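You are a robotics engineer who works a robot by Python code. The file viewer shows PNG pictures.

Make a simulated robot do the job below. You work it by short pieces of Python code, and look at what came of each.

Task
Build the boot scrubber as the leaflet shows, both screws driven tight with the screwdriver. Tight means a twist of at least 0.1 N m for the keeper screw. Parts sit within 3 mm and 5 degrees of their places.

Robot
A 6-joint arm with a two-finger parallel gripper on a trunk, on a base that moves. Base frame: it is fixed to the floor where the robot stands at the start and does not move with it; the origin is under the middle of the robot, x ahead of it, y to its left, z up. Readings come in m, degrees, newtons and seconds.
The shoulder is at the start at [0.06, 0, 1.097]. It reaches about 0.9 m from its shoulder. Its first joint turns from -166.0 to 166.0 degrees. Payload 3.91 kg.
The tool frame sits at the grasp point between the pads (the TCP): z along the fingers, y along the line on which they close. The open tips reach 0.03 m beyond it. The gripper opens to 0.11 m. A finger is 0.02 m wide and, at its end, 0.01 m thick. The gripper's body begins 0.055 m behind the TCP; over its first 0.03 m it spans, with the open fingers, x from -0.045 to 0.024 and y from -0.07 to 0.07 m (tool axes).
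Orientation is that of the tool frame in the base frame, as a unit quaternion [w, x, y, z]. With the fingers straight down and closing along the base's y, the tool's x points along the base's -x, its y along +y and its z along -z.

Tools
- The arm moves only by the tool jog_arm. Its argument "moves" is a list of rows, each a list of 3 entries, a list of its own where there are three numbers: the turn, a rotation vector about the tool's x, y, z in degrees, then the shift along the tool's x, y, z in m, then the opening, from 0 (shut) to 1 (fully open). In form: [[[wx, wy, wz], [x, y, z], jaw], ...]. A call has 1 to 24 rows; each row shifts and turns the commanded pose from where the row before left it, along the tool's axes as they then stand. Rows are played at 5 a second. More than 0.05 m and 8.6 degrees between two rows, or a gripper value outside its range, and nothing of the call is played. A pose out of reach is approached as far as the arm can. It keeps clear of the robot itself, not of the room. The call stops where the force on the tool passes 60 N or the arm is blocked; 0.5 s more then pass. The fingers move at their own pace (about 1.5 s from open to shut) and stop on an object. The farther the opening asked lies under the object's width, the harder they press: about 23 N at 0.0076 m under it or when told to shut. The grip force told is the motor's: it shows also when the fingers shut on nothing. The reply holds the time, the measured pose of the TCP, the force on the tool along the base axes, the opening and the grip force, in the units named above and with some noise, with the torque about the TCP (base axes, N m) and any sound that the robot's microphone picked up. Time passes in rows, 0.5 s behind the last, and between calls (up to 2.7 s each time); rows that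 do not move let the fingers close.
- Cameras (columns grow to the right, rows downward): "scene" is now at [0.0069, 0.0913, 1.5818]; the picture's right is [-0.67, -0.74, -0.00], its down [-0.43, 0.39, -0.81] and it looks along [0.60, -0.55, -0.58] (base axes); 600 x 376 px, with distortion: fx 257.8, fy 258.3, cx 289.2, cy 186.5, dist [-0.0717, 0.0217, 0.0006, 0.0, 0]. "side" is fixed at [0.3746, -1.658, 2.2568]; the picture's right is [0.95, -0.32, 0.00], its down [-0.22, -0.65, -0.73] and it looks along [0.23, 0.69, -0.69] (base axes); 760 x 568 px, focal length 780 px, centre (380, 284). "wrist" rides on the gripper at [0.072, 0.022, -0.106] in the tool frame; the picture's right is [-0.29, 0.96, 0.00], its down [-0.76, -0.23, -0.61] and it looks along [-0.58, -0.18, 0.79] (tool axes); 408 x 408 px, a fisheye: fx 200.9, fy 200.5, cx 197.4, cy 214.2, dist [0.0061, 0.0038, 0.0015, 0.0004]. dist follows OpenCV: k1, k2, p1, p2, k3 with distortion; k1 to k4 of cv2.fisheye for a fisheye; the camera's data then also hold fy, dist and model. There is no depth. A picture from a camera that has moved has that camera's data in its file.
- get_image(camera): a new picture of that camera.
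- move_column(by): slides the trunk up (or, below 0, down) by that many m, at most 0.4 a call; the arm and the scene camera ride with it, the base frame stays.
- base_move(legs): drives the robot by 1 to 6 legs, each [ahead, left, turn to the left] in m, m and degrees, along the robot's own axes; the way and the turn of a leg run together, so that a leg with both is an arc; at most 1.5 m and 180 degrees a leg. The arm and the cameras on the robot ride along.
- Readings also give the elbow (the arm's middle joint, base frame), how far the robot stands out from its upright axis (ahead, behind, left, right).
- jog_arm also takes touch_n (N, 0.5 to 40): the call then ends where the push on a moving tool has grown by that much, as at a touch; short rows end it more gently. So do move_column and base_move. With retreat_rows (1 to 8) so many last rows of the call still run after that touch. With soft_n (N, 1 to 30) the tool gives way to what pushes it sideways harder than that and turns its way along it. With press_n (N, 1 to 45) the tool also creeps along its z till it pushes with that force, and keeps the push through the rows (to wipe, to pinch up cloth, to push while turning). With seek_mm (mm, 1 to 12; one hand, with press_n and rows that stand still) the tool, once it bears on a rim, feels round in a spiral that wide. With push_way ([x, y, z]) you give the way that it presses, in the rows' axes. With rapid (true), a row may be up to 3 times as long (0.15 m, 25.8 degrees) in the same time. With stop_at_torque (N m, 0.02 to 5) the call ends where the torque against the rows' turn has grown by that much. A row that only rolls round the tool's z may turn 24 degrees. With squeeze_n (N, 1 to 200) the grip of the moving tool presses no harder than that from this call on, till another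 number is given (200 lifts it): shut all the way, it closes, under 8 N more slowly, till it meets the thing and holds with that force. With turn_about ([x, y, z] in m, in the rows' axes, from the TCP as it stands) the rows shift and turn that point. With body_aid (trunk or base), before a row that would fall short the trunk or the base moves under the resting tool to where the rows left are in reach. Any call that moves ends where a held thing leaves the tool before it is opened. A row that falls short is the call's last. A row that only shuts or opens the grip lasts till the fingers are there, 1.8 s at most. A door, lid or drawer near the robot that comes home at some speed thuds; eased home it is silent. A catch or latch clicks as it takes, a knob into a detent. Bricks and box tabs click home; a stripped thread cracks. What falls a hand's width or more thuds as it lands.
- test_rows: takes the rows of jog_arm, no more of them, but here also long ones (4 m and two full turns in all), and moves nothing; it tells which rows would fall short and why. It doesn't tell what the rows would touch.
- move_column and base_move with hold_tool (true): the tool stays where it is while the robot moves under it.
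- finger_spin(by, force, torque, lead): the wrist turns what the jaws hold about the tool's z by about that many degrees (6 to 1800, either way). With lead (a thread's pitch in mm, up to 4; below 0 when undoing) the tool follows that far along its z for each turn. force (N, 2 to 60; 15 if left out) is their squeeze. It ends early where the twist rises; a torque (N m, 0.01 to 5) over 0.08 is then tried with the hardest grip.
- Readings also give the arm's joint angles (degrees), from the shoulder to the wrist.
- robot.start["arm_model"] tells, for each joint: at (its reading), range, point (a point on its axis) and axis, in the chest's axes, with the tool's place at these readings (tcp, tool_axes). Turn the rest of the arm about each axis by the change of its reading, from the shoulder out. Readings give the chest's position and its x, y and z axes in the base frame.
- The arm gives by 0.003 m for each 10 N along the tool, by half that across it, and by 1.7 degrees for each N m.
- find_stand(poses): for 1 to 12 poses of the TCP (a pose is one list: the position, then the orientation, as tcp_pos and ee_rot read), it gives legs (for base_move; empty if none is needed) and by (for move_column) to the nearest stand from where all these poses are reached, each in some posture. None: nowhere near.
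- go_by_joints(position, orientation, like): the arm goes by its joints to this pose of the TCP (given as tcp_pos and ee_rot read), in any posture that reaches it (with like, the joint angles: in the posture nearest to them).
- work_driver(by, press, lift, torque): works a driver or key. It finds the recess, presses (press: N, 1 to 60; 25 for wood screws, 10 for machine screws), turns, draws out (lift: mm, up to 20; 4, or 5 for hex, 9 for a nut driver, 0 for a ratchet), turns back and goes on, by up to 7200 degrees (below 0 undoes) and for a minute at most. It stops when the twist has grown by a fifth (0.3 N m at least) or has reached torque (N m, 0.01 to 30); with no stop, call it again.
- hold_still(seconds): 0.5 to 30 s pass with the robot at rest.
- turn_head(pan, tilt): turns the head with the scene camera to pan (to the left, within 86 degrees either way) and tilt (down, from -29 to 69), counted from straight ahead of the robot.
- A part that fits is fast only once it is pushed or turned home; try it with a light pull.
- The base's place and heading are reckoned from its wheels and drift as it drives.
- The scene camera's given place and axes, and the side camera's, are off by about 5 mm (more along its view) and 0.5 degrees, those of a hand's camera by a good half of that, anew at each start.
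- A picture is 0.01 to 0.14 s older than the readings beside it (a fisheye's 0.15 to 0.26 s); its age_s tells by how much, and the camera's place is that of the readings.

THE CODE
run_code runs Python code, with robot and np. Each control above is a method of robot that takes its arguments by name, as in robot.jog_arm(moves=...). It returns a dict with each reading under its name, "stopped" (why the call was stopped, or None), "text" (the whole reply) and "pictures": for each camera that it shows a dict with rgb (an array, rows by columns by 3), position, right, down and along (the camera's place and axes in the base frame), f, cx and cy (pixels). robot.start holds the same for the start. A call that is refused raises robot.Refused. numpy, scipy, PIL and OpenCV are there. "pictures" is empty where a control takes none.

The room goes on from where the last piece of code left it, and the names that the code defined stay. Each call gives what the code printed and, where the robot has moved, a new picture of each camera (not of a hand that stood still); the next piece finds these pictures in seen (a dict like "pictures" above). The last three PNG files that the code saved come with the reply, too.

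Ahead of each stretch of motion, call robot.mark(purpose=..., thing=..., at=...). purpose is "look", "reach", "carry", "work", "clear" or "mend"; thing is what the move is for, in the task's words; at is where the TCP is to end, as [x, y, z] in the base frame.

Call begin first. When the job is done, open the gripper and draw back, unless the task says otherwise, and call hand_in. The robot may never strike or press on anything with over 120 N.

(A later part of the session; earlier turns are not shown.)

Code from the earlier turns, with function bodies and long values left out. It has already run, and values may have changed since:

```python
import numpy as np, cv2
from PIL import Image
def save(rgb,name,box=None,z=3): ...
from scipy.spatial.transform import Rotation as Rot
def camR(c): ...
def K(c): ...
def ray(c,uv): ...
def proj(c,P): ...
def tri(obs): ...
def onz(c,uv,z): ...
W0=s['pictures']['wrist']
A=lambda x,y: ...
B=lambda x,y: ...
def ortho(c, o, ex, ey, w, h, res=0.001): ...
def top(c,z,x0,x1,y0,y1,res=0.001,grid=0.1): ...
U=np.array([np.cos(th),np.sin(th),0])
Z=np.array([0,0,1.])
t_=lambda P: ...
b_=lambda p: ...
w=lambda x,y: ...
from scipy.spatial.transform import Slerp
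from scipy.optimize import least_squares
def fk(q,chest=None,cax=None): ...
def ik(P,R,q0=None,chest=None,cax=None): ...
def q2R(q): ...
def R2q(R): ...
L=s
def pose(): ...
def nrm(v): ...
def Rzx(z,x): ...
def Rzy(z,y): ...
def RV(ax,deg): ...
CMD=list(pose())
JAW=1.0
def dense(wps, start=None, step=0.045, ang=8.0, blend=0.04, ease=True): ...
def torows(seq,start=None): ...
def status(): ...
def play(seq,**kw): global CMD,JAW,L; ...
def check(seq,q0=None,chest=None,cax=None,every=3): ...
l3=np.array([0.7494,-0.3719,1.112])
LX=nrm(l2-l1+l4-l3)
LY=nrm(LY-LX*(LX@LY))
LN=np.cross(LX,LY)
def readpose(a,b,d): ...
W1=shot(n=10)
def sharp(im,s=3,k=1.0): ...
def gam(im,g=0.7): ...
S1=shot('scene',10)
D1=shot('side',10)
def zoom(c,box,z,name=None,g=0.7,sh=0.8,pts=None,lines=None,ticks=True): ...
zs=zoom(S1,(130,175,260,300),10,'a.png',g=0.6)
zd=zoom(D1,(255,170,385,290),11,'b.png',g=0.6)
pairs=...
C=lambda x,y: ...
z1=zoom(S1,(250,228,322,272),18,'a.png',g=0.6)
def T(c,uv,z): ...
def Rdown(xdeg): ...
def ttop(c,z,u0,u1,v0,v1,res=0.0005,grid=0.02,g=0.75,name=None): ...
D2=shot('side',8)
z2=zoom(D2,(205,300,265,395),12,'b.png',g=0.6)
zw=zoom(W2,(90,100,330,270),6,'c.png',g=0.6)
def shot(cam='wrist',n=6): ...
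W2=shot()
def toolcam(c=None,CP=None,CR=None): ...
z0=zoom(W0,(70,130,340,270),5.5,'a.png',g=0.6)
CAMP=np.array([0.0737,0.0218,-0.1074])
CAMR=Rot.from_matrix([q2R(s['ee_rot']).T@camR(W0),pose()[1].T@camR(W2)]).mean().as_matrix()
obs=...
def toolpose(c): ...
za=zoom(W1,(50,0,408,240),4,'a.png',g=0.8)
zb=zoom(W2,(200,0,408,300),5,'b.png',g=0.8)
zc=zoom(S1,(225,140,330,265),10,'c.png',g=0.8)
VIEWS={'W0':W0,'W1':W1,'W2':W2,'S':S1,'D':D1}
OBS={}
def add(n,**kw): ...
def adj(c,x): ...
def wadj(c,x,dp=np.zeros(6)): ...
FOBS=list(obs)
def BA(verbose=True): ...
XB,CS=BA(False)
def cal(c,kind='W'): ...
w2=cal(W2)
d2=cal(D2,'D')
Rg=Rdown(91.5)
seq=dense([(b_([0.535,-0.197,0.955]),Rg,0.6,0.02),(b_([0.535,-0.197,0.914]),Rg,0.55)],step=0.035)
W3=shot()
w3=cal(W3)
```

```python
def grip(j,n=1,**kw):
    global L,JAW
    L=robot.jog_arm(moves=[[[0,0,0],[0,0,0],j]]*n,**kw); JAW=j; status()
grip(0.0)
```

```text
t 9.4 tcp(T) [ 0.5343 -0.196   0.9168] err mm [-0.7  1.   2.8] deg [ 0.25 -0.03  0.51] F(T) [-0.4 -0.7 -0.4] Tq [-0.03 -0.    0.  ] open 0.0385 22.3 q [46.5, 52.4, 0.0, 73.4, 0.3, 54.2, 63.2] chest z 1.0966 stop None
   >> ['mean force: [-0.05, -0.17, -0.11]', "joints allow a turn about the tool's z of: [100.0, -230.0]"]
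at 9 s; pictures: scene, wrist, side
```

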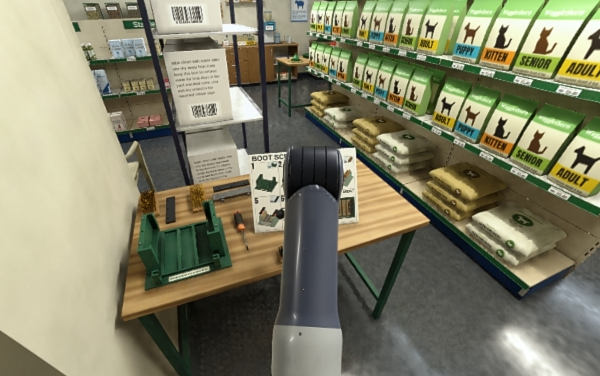

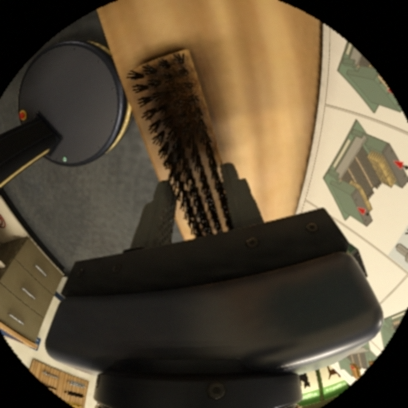

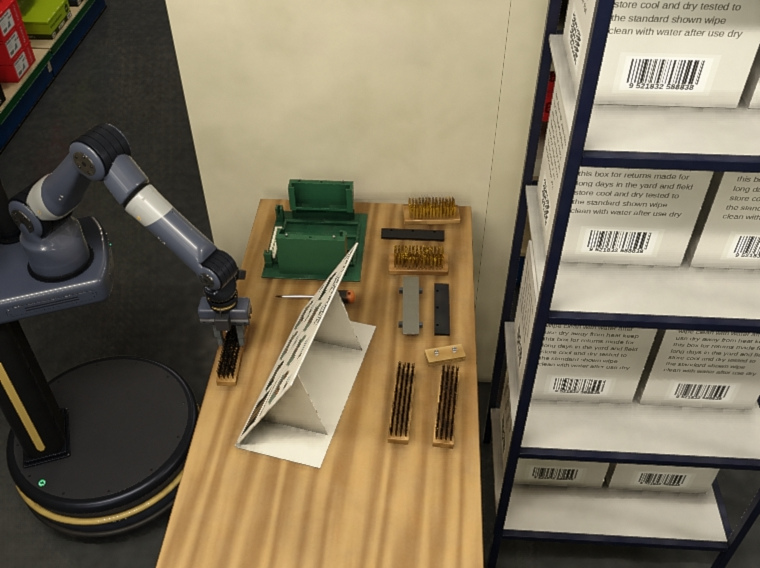

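```python
W4=shot()
def rs(Ra,Rb,t): return Slerp([0,1],Rot.from_matrix([Ra,Rb]))(t).as_matrix()
Rp=RV(U,-10)@Rdown(179.6); print(t_(Rp[:,2]))
R0=CMD[1]
Ph=b_([0.685,0.175,1.04])
seq=dense([(b_([0.535,-0.19,1.0]),R0,0,0.04),(b_([0.57,0.02,1.08]),rs(R0,Rp,.7),0,0.08),(b_([0.66,0.17,1.075]),Rp,0,0.03),(Ph,Rp,0)])
check(seq)
robot.mark(purpose="carry",thing="floor brush",at=b_([0.693,0.155,0.925]).tolist())
play(seq)
W5=shot(); w5=cal(W5); print(t_(w5['P']))
z5=zoom(W5,(0,0,408,300),3.5,'a.png',g=0.6)
```

```text
[-0.     -0.1736 -0.9848]
0 tcp [ 0.535 -0.195  0.937] q [46. 50.  0. 73.  0. 57. 64.] e 0.0 elbow [ 0.294 -0.086  1.352] wrist [ 0.535 -0.195  1.142]
3 tcp [ 0.542 -0.148  1.016] q [40. 42.  0. 72. -2. 66. 58.] e 0.0 elbow [ 0.267 -0.049  1.386] wrist [ 0.545 -0.144  1.221]
6 tcp [ 0.555 -0.07   1.046] q [31. 39.  0. 71. -4. 71. 46.] e 0.0 elbow [ 0.262 -0.01   1.397] wrist [ 0.562 -0.057  1.25 ]
9 tcp [0.573 0.006 1.07 ] q [21. 40.  0. 67. -7. 76. 33.] e 0.0 elbow [0.265 0.025 1.396] wrist [0.579 0.03  1.273]
12 tcp [0.626 0.113 1.077] q [10. 49.  0. 49. -9. 85. 24.] e 0.0 elbow [0.308 0.076 1.356] wrist [0.629 0.146 1.279]
15 tcp [0.685 0.175 1.04 ] q [  5.  66.   0.  24. -10.  93.  17.] e 0.0 elbow [0.363 0.114 1.272] wrist [0.685 0.211 1.242]
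t 13.6 tcp(T) [0.6847 0.1761 1.043 ] err mm [-0.3  1.1  3. ] deg [-0.03 -0.02  0.1 ] F(T) [-0.9  0.7 -1.8] Tq [ 0.01 -0.01  0.  ] open 0.0385 22.4 q [5.0, 65.2, 0.0, 24.9, -9.6, 92.6, 16.9] chest z 1.0966 stop None
   >> ["joints allow a turn about the tool's z of: [150.0, -180.0]"]
[0.6852 0.1761 1.0422]
at 14 s; pictures: scene, wrist, side, a.png
```

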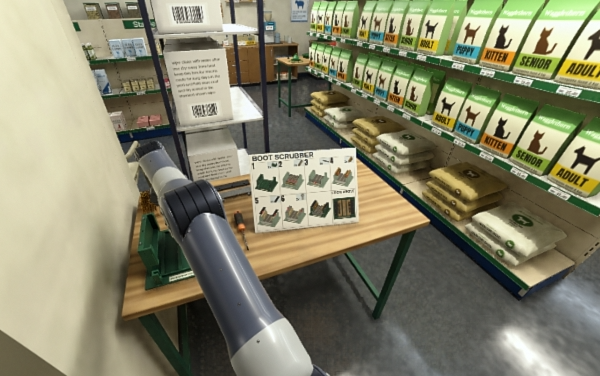

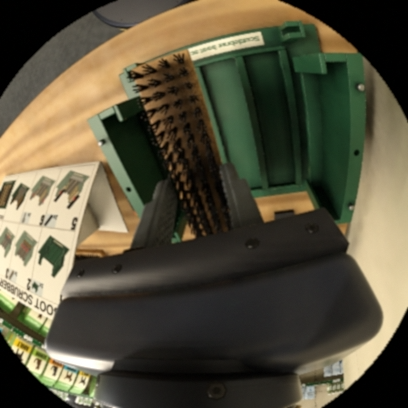

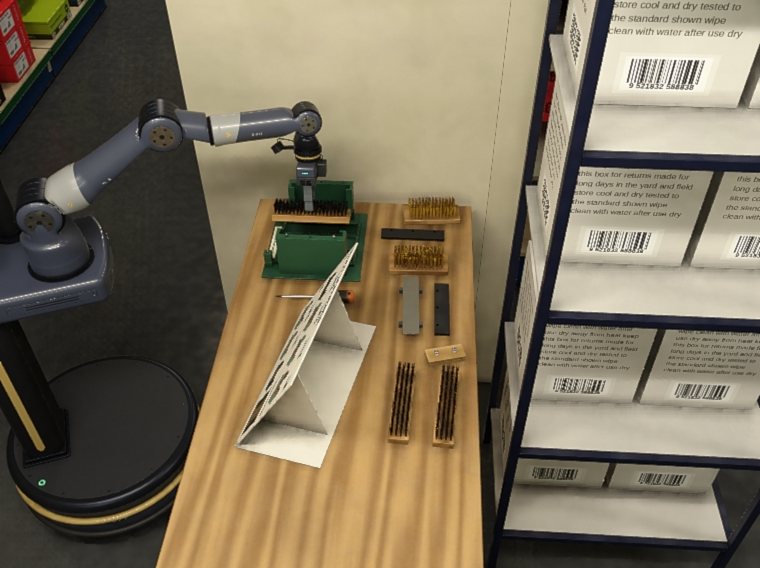

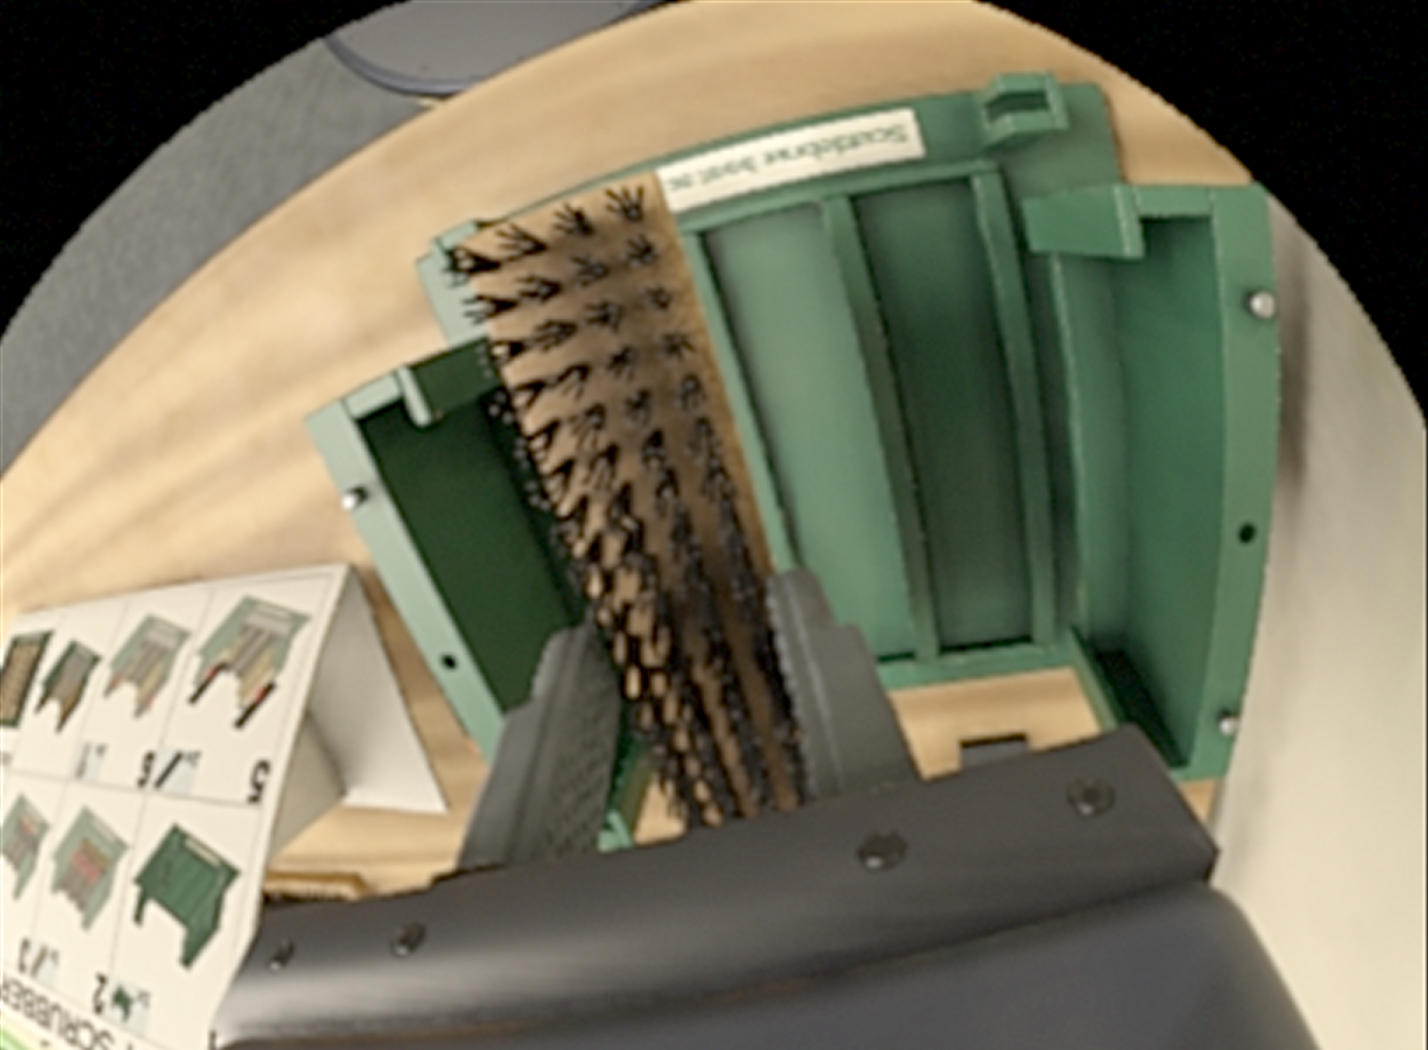

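```python
VIEWS['W5']=W5
add('Lhole',W5=z5(1247,533)); add('Rhole',W5=z5(449,662)); add('Lpin f',W5=z5(1262,304)); add('Lpin b',W5=z5(1228,722)); add('Rpin f',W5=z5(352,499))
add('L top fo',W5=z5(1264,185)); add('R top fo',W5=z5(304,418)); add('plate FR',W5=z5(415,262)); add('leaf BL',W5=z5(351,565))
add('plate FL',W5=z5(1101,84),S=zs(146,1143)); add('leaf back',W5=z5(446,811),D=C(757,940))
add('Lpost fo',W5=z5(1054,74),S=zs(213,1003),D=zd(225,382)); add('Lpost bo',W5=z5(1064,126),S=zs(210,958),D=zd(298,382))
XB,CS=BA()
w5=cal(W5)
f1=ttop(w5,0.872,0.54,0.83,0.13,0.36,0.00025,name='a.png',g=0.6)
f2=ttop(w5,0.984,0.59,0.80,0.06,0.34,0.0002,name='b.png',g=0.6)
```

```text
wrist [-1.8929 -0.0734 -0.9205] [-0.1822 -0.0042 -0.1203] 
scene [-3.5618 -4.1014  1.0241] [-0.4304  0.0339 -0.5569] 
side [-0.8197 -0.6277  0.7803] [-0.2468  0.4118 -0.019 ]
Lpin f [0.6338 0.3184 0.9855] [('S', [0.0, 0.3]), ('D', [-0.1, -0.5]), ('W5', [-0.1, 0.1])]
Lhole [0.6937 0.3169 0.9822] [('S', [0.2, -0.1]), ('D', [-0.0, 0.2]), ('W5', [0.1, -0.0])]
Lpin b [0.7541 0.3174 0.9856] [('S', [0.1, -0.0]), ('D', [0.1, -0.0]), ('W5', [0.0, -0.0])]
Rpin f [0.6329 0.0845 0.9879] [('S', [-0.1, 0.0]), ('D', [0.2, 0.0]), ('W5', [-0.1, -0.1])]
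Rhole [0.6926 0.084  0.9825] [('S', [-0.1, 0.2]), ('D', [0.2, -0.1]), ('W5', [-0.1, -0.0])]
Rpin b [0.7523 0.0823 0.9898] [('S', [0.1, 0.1]), ('D', [0.1, -0.1])]
L top fo [0.6058 0.3239 0.9827] [('S', [-0.1, 0.1]), ('D', [-0.1, -0.3]), ('W5', [-0.1, 0.1])]
R top fo [0.6058 0.0763 0.9815] [('S', [-0.1, -0.2]), ('D', [-1.1, 0.1]), ('W5', [0.1, 0.1])]
plate FR [0.5589 0.0613 0.8579] [('S', [0.0, -0.3]), ('D', [0.1, 0.1]), ('W5', [0.0, -0.1])]
plate BR [0.8165 0.0595 0.8585] [('S', [-0.3, -0.2]), ('D', [-0.1, 0.2])]
kA h1 [0.8881 0.2694 0.8589] [('S', [-0.2, -0.2]), ('D', [-0.1, 0.1])]
kA h2 [0.9481 0.2689 0.8597] [('S', [-0.1, -0.1]), ('D', [-0.0, 0.1])]
kB h1 [1.0172 0.0329 0.8619] [('S', [0.1, 0.1]), ('D', [0.0, -0.1])]
kB h3 [ 1.018  -0.0869  0.8607] [('S', [0.1, 0.1]), ('D', [0.1, -0.1])]
sd tip [ 0.6056 -0.0067  0.8579] [('S', [0.4, -0.1]), ('D', [0.0, 0.1]), ('W2', [-0.0, -0.1])]
leaf BL [ 0.683  -0.0517  0.8524] [('S', [-0.5, 0.2]), ('W2', [0.1, 0.1]), ('W5', [-0.1, -0.1])]
leaf BR [ 0.5912 -0.4595  0.8588] [('W1', [0.1, 0.0]), ('D', [-0.1, 0.0])]
leaf TL [ 0.8285 -0.0831  1.1163] [('W1', [-0.0, -0.1]), ('S', [0.2, -0.1]), ('D', [-0.0, -0.2])]
x1 [ 0.7258 -0.1746  0.9755] [('W1', [0.0, 0.1]), ('W2', [-0.0, -0.0]), ('S', [0.3, 0.2])]
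x2 [ 0.7009 -0.2728  0.9772] [('W1', [-0.0, -0.0]), ('S', [0.0, -0.0])]
p2 FL [ 0.7177 -0.242   0.9879] [('W1', [0.0, 0.1]), ('W2', [-0.1, -0.1])]
p6 arrow [ 0.6934 -0.1923  0.9273] [('W1', [-0.0, -0.6]), ('W2', [0.5, 0.1])]
p6 six [ 0.7168 -0.1804  0.9645] [('W1', [0.0, 0.2]), ('W2', [-0.2, -0.1]), ('S', [0.2, -0.3])]
k icon [ 0.7225 -0.1584  0.9626] [('W1', [-0.0, -0.3]), ('W2', [0.2, 0.1]), ('S', [-0.1, -0.1])]
p1 FR [ 0.7395 -0.1426  0.9881] [('W1', [-0.0, 0.1]), ('S', [-0.0, 0.3])]
br BL [ 0.5546 -0.0976  0.8698] [('W2', [-0.1, 0.1]), ('D', [0.5, -0.0])]
br0 FL [ 0.5238 -0.0392  0.8553] [('W0', [-0.0, -0.3]), ('S', [-0.2, -0.5])]
br0 FR [ 0.5269 -0.2376  0.8514] [('W0', [-0.0, -0.0]), ('D', [0.0, -0.0])]
tab FL [0.4964 0.4044 0.8466] [('W0', [-0.2, 1.1]), ('S', [-0.1, 0.2]), ('D', [-0.2, 0.1])]
plate FL [0.5596 0.3411 0.858 ] [('W5', [-0.2, 0.0]), ('S', [-0.4, -0.1])]
leaf back [ 0.8677 -0.0925  0.8508] [('W5', [0.2, 0.3]), ('D', [-0.3, 0.1])]
Lpost fo [0.5646 0.3054 0.9064] [('W5', [-0.1, -0.1]), ('S', [-0.0, 0.1]), ('D', [0.5, -0.2])]
Lpost bo [0.5822 0.3045 0.9069] [('W5', [0.2, -0.1]), ('S', [0.7, -0.0]), ('D', [0.1, 0.1])]
at 14 s; pictures: a.png, b.png
```

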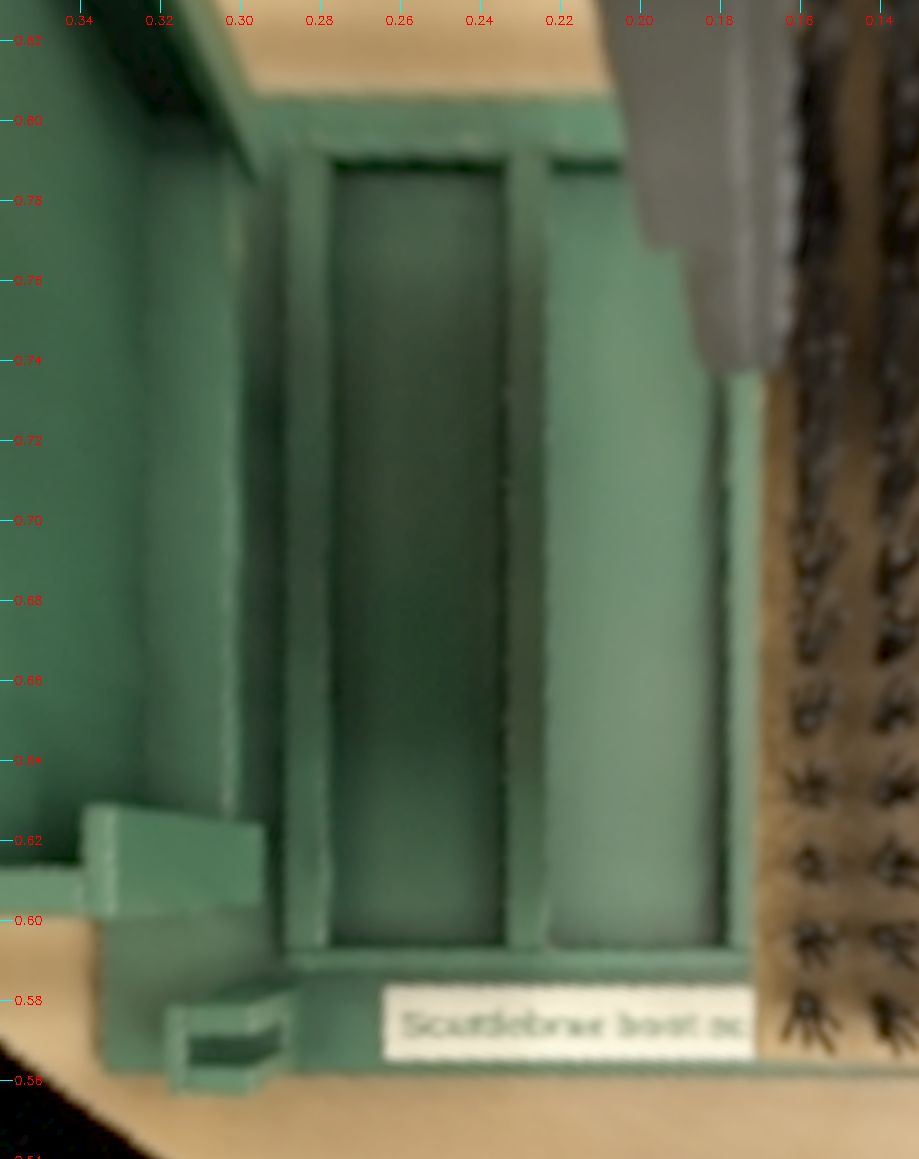

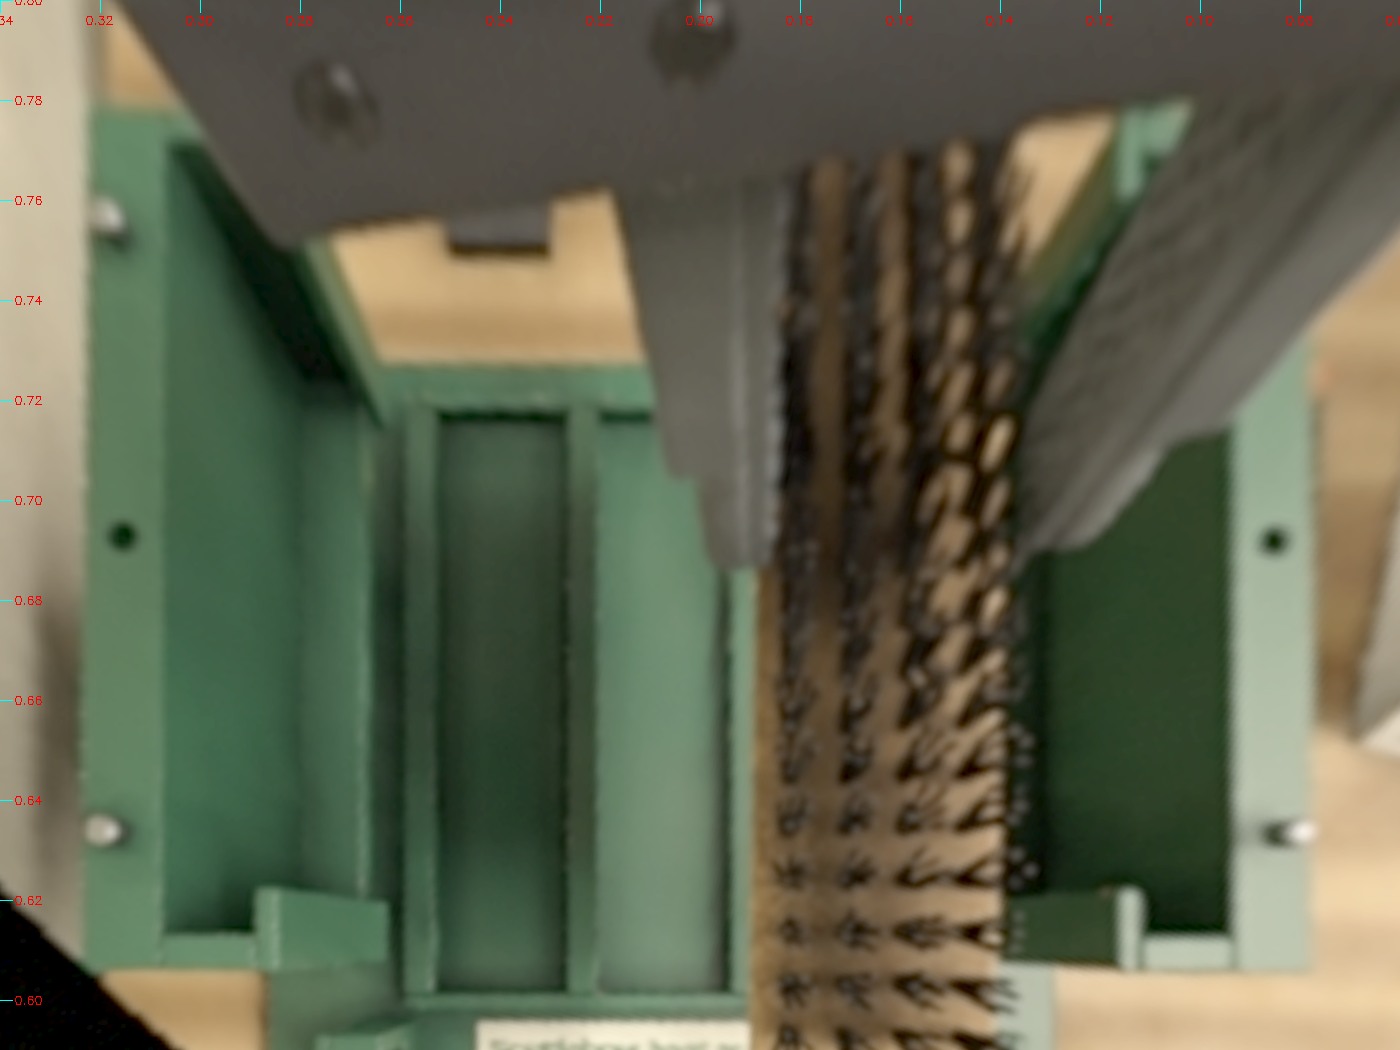

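```python
D5=shot('side',8); d5=cal(D5,'D')
def tplane(c,z,x0,x1,y0,y1,res=0.0002,g=0.7,name=None,grid=0.01):
    # view of the plane z=const in the tool frame; columns: +y, rows: -x
    P,R=c['P'],c['R']
    im=gam(ortho(c,P+R@np.array([x1,y0,z]),R[:,1],-R[:,0],int((y1-y0)/res),int((x1-x0)/res),res),g).copy()
    for x in np.arange(np.ceil(x0/grid)*grid,x1,grid):
        r=int(round((x1-x)/res)); cv2.line(im,(0,r),(10,r),(0,255,255),1); cv2.putText(im,'%d'%round(x*1e3),(12,r+4),0,0.4,(255,0,0),1)
    for y in np.arange(np.ceil(y0/grid)*grid,y1,grid):
        r=int(round((y-y0)/res)); cv2.line(im,(r,0),(r,10),(0,255,255),1); cv2.putText(im,'%d'%round(y*1e3),(r-8,22),0,0.4,(255,0,0),1)
    if name: Image.fromarray(im).save(name)
    f=lambda x,y:np.array([x1-y*res,y0+x*res,z]); f.img=im; return f
w4=cal(W4); print('grasp',t_(w4['P']),'cam',t_(w5['position']))
g4=tplane(w4,0.047,-0.05,0.115,-0.045,0.045,0.00015); g5=tplane(w5,0.047,-0.05,0.115,-0.045,0.045,0.00015)
Image.fromarray(np.hstack([g4.img,g5.img])).save('a.png')
zd5=zoom(D5,(262,185,362,235),14,'b.png')
w1=cal(W1)
pl=np.array([XB[18+3*i:21+3*i] for i,n in enumerate([n for n in OBS if len(OBS[n])>1]) if n in('leaf TL','leaf BL','leaf BR','x1','x2','p2 FL','p6 six','k icon','p1 FR')])
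m=pl.mean(0); n_=np.linalg.svd(pl-m)[2][2]; n_*=np.sign(n_@LN); lx=nrm(np.cross(-Z,n_)); lx*=np.sign(lx@LX); ly=np.cross(n_,lx)
o=l3+LX*.33+LY*.19; o=o-n_*((o-m)@n_)
Image.fromarray(gam(ortho(w1,o,lx,ly,1100,1000,0.0001))).save('c.png')
```

```text
grasp [ 0.5356 -0.1983  0.9154] cam [0.6135 0.2168 1.145 ]
at 14 s; pictures: a.png, b.png, c.png
```

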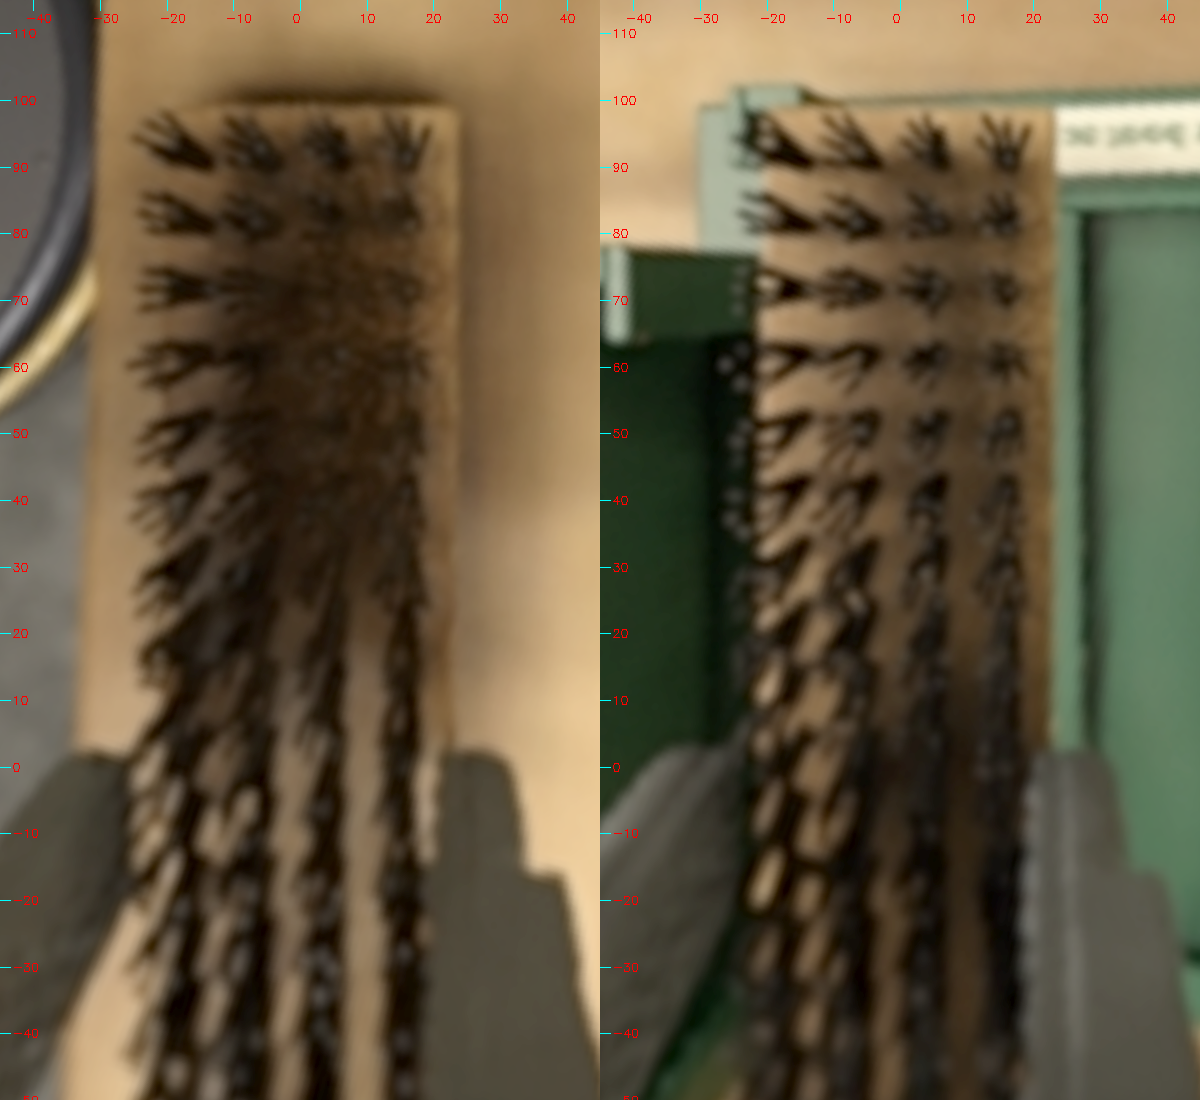

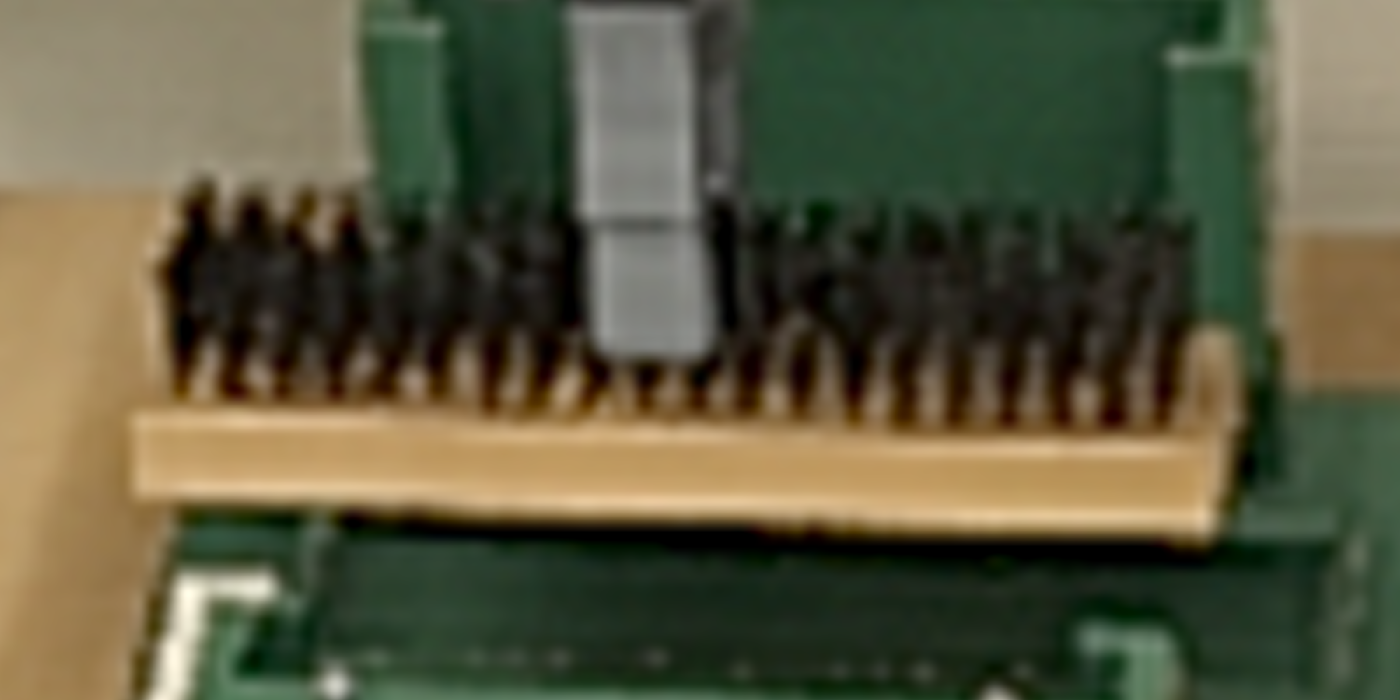

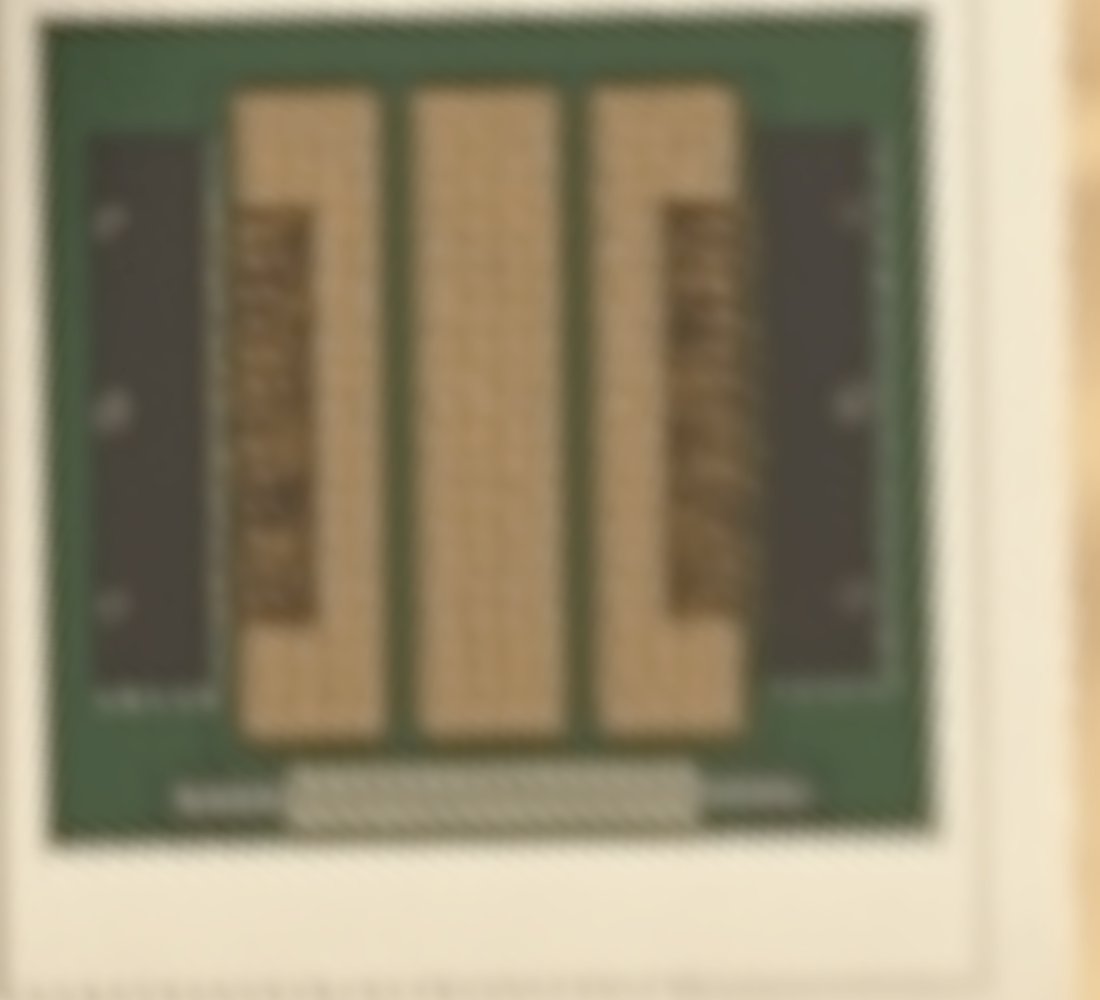

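```python
def onplane(c,uv,p0,n):
    d=ray(c,uv); return c['position']+d*(((p0-c['position'])@n)/(d@n))
def tl(c,P): return (np.array(P)-c['P'])@c['R']
P,R=w5['P'],w5['R']
for uv in [(132,412),(136,497),(1228,440),(1215,545),(650,360)]:
    print(uv,tl(w5,onplane(d5,zd5(*uv),P+R[:,1]*(-0.0225 if uv[0]!=650 else -0.03),R[:,1])))
d1=cal(D1,'D'); s1=CS['S']
def tri_t(*o):
    P,e=tri(list(o)); print(t_(P),[x.tolist() for x in e]); return t_(P)
a=tri_t((w5,z5(972,179)),(d1,zd(345,566)))
b=tri_t((w5,z5(1032,637)),(d1,zd(1128,590)))
c=tri_t((w5,z5(997,161)),(d1,zd(328,538)),(s1,zs(305,995)))
zz=zoom(W5,(180,15,330,215),7,'a.png',g=0.55)
zy=zoom(D1,(262,200,372,250),13,'b.png',g=0.5)
```

```text
(132, 412) [ 0.0985 -0.0225  0.0473]
(136, 497) [ 0.0991 -0.0225  0.0651]
(1228, 440) [-0.1033 -0.0225  0.045 ]
(1215, 545) [-0.1005 -0.0225  0.0671]
(650, 360) [ 0.0009 -0.03    0.0286]
[0.5943 0.2792 0.8681] [[-0.2, -0.0], [0.0, 0.0]]
[0.7931 0.2796 0.8666] [[0.6, 0.9], [-0.5, 0.5]]
[0.589  0.2886 0.8703] [[-0.7, 0.2], [0.1, -0.2], [-0.1, 0.2]]
at 14 s; pictures: a.png, b.png
```

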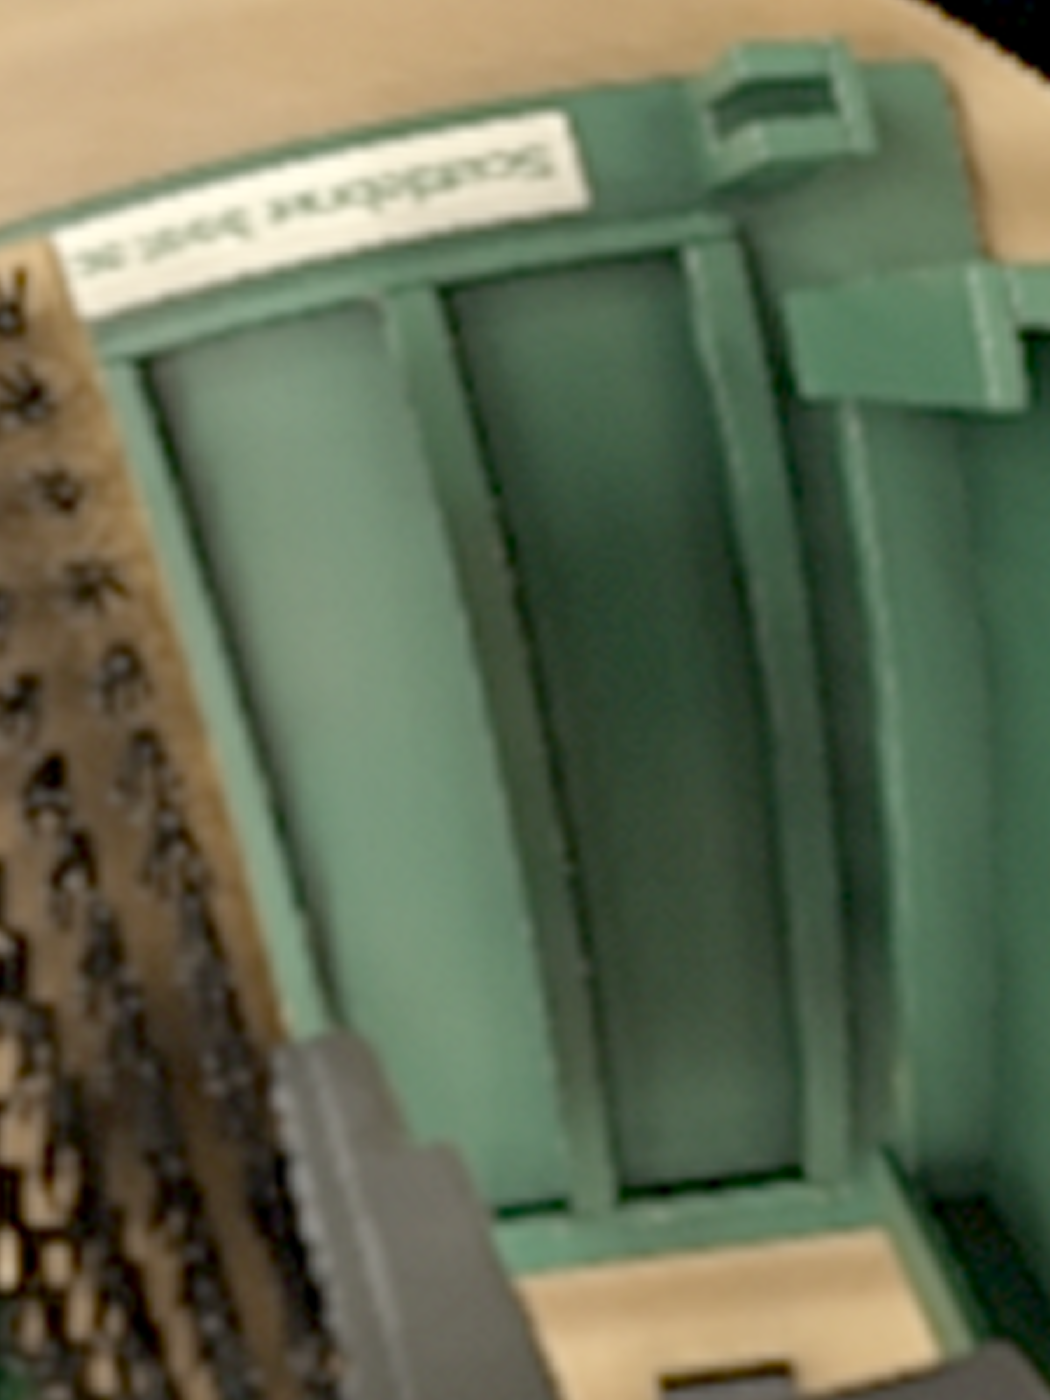

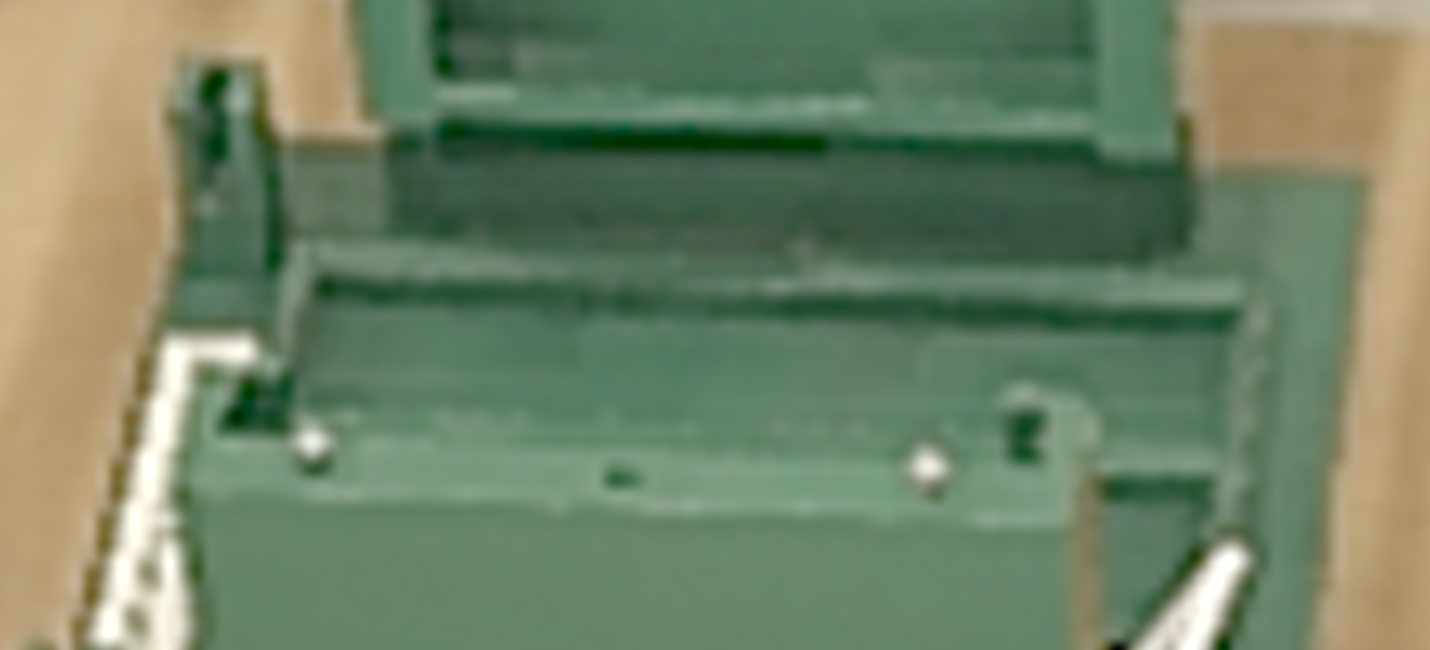

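```python
SC=np.array([0.6936,0.2007]); SYAW=-0.3
def sb(a,b,z):  # scrubber coordinates -> base frame
    t=np.radians(SYAW); return b_([SC[0]+a*np.cos(t)-b*np.sin(t),SC[1]+a*np.sin(t)+b*np.cos(t),z])
def bs(P):
    p=t_(P); t=np.radians(SYAW); d=p[:2]-SC; return np.array([d[0]*np.cos(t)+d[1]*np.sin(t),-d[0]*np.sin(t)+d[1]*np.cos(t),p[2]])
BH=np.array([-0.0013,0.0007,0.0625])
Rp=RV(U,-7)@Rdown(180+SYAW)
Pp=sb(0,-0.0558,0.873)-Rp@BH
off=np.array([0,0.0008,0.0015])
seq=dense([(Pp+b_([0,0.003,0.04])-b_(off),Rp,0,0.02),(Pp-b_(off),Rp,0)],step=0.03)
play(seq)
W6=shot(); w6=cal(W6); print('brush bottom centre',bs(w6['P']+w6['R']@BH), np.degrees(t_(Rot.from_matrix(w6['R']@Rp.T).as_rotvec())))
def stop_(c,z,a0,a1,b0,b1,res=0.0002,g=0.6,name=None,grid=0.01,lines=None):
    o=sb(a1,b1,z); ex=sb(0,-1,0)-sb(0,0,0); ey=sb(-1,0,0)-sb(0,0,0)
    im=gam(ortho(c,o,ex,ey,int((b1-b0)/res),int((a1-a0)/res),res),g).copy()
    for x in np.arange(np.ceil(a0/grid)*grid,a1,grid):
        r=int(round((a1-x)/res)); cv2.line(im,(0,r),(10,r),(0,255,255),1); cv2.putText(im,'%d'%round(x*1e3),(12,r+4),0,0.4,(255,0,0),1)
    for y in np.arange(np.ceil(b0/grid)*grid,b1,grid):
        r=int(round((b1-y)/res)); cv2.line(im,(r,0),(r,10),(0,255,255),1); cv2.putText(im,'%d'%round(y*1e3),(r-8,22),0,0.4,(255,0,0),1)
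    if lines is not None:
        for ln in lines:
            ln=np.array(ln); pp=np.array([bs(c['position']+(p-c['position'])*(z-c['position'][2])/(p[2]-c['position'][2])) for p in ln])
            q=np.stack([(b1-pp[:,1])/res,(a1-pp[:,0])/res],1); cv2.polylines(im,[np.round(q*8).astype(np.int32)],False,(255,0,255),1,cv2.LINE_AA,3)
    if name: Image.fromarray(im).save(name)
    f=lambda x,y:np.array([a1-y*res,b1-x*res,z]); f.img=im; return f
def rect(a0,a1,b0,b1,z): return [sb(a0,b0,z),sb(a1,b0,z),sb(a1,b1,z),sb(a0,b1,z),sb(a0,b0,z)]
CH=lambda:[rect(-.101,.101,b-.0228,b+.0228,.865) for b in(-.0558,0,.0558)]
f=stop_(w6,0.865,-0.14,0.11,-0.11,0.11,0.0002,name='a.png',lines=CH())
```

```text
t 15.1 tcp(T) [0.6905 0.1517 0.9356] err mm [-1.5  0.7  2. ] deg [-0.24  0.03  0.04] F(T) [-0.3  0.2 -2.2] Tq [ 0.01 -0.03  0.03] open 0.0385 23.0 q [8.1, 70.1, 0.0, 33.6, -7.2, 77.9, 15.6] chest z 1.0966 stop None
   >> ["joints allow a turn about the tool's z of: [150.0, -180.0]"]
brush bottom centre [-0.0008 -0.0575  0.8713] [-0.2125  0.0576 -0.027 ]
at 15 s; pictures: scene, wrist, side, a.png
```

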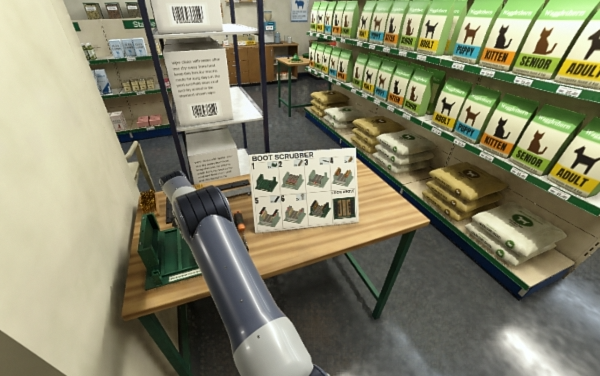

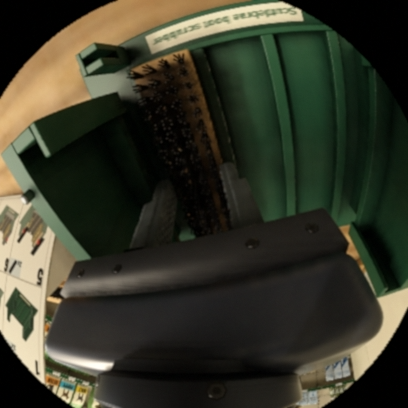

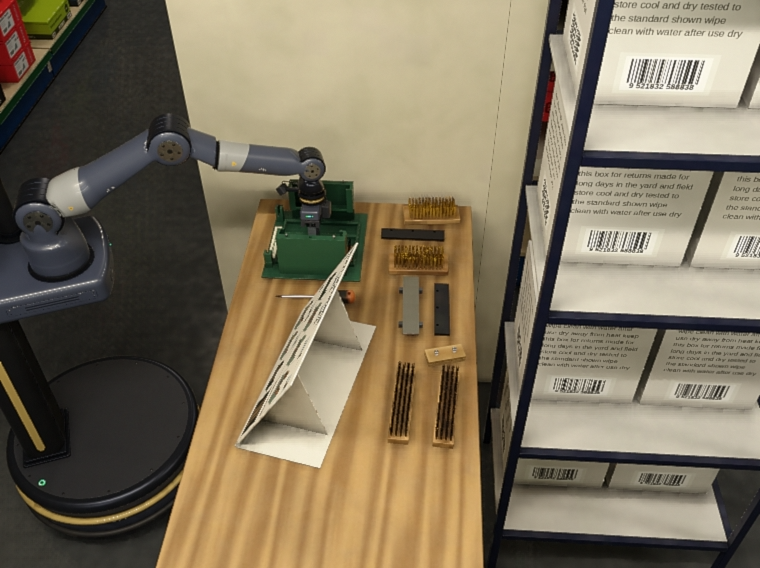

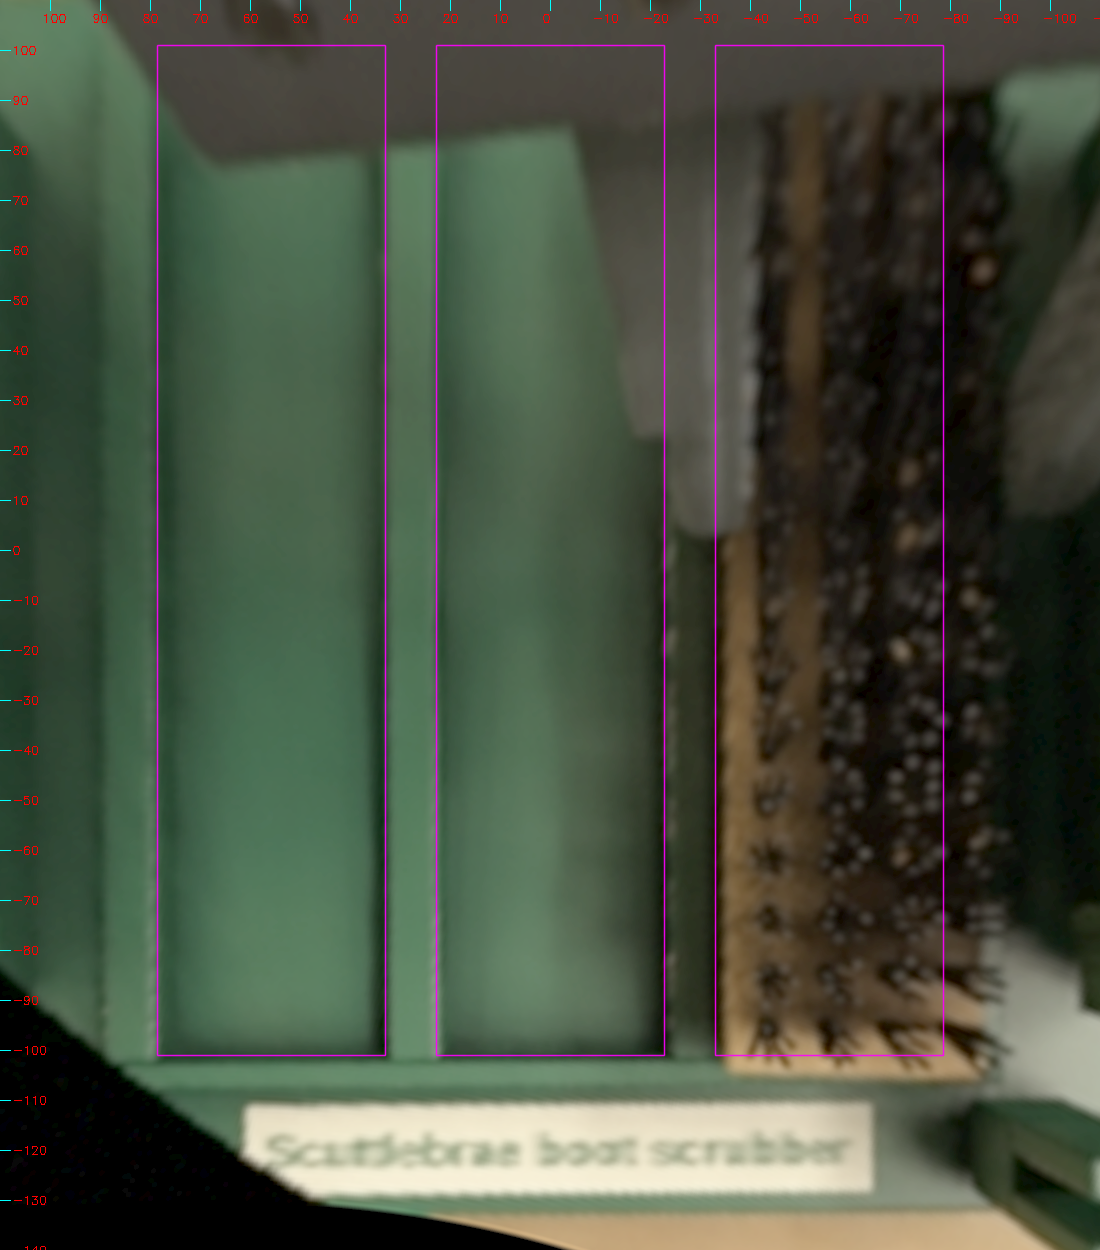

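```python
def rel(d,R=None): return (CMD[0]+b_(d),CMD[1] if R is None else R)
seq=[(CMD[0]+b_([0,0.0012,-0.002]),CMD[1],0)]+[(CMD[0]+b_([0,0.0012,-0.002-0.002*k]),CMD[1],0) for k in range(1,7)]
play(seq,touch_n=3)
W7=shot(); w7=cal(W7); print('brush bottom centre',bs(w7['P']+w7['R']@BH))
f=stop_(w7,0.865,-0.14,0.05,-0.11,0.04,0.00015,name='a.png',lines=CH())
```

```text
t 16.5 tcp(T) [0.6907 0.152  0.93  ] err mm [0. 0. 0.] deg [0. 0. 0.] F(T) [ 0.5 -1.1 -1.2] Tq [-0.14  0.02 -0.03] open 0.0385 23.2 q [8.0, 70.7, 0.0, 33.5, -7.3, 77.5, 15.5] chest z 1.0966 stop stopped in row 5: the force on the tool changed by as much as was asked; the commanded pose now lies on the row's line, as far along as the tool got
   >> ["joints allow a turn about the tool's z of: [150.0, -180.0]", "stopped in row 5: the force on the tool changed by as much as was asked; the commanded pose now lies on the row's line, as far along as the tool got"]
brush bottom centre [-0.0006 -0.0562  0.8672]
at 16 s; pictures: scene, wrist, side, a.png
```

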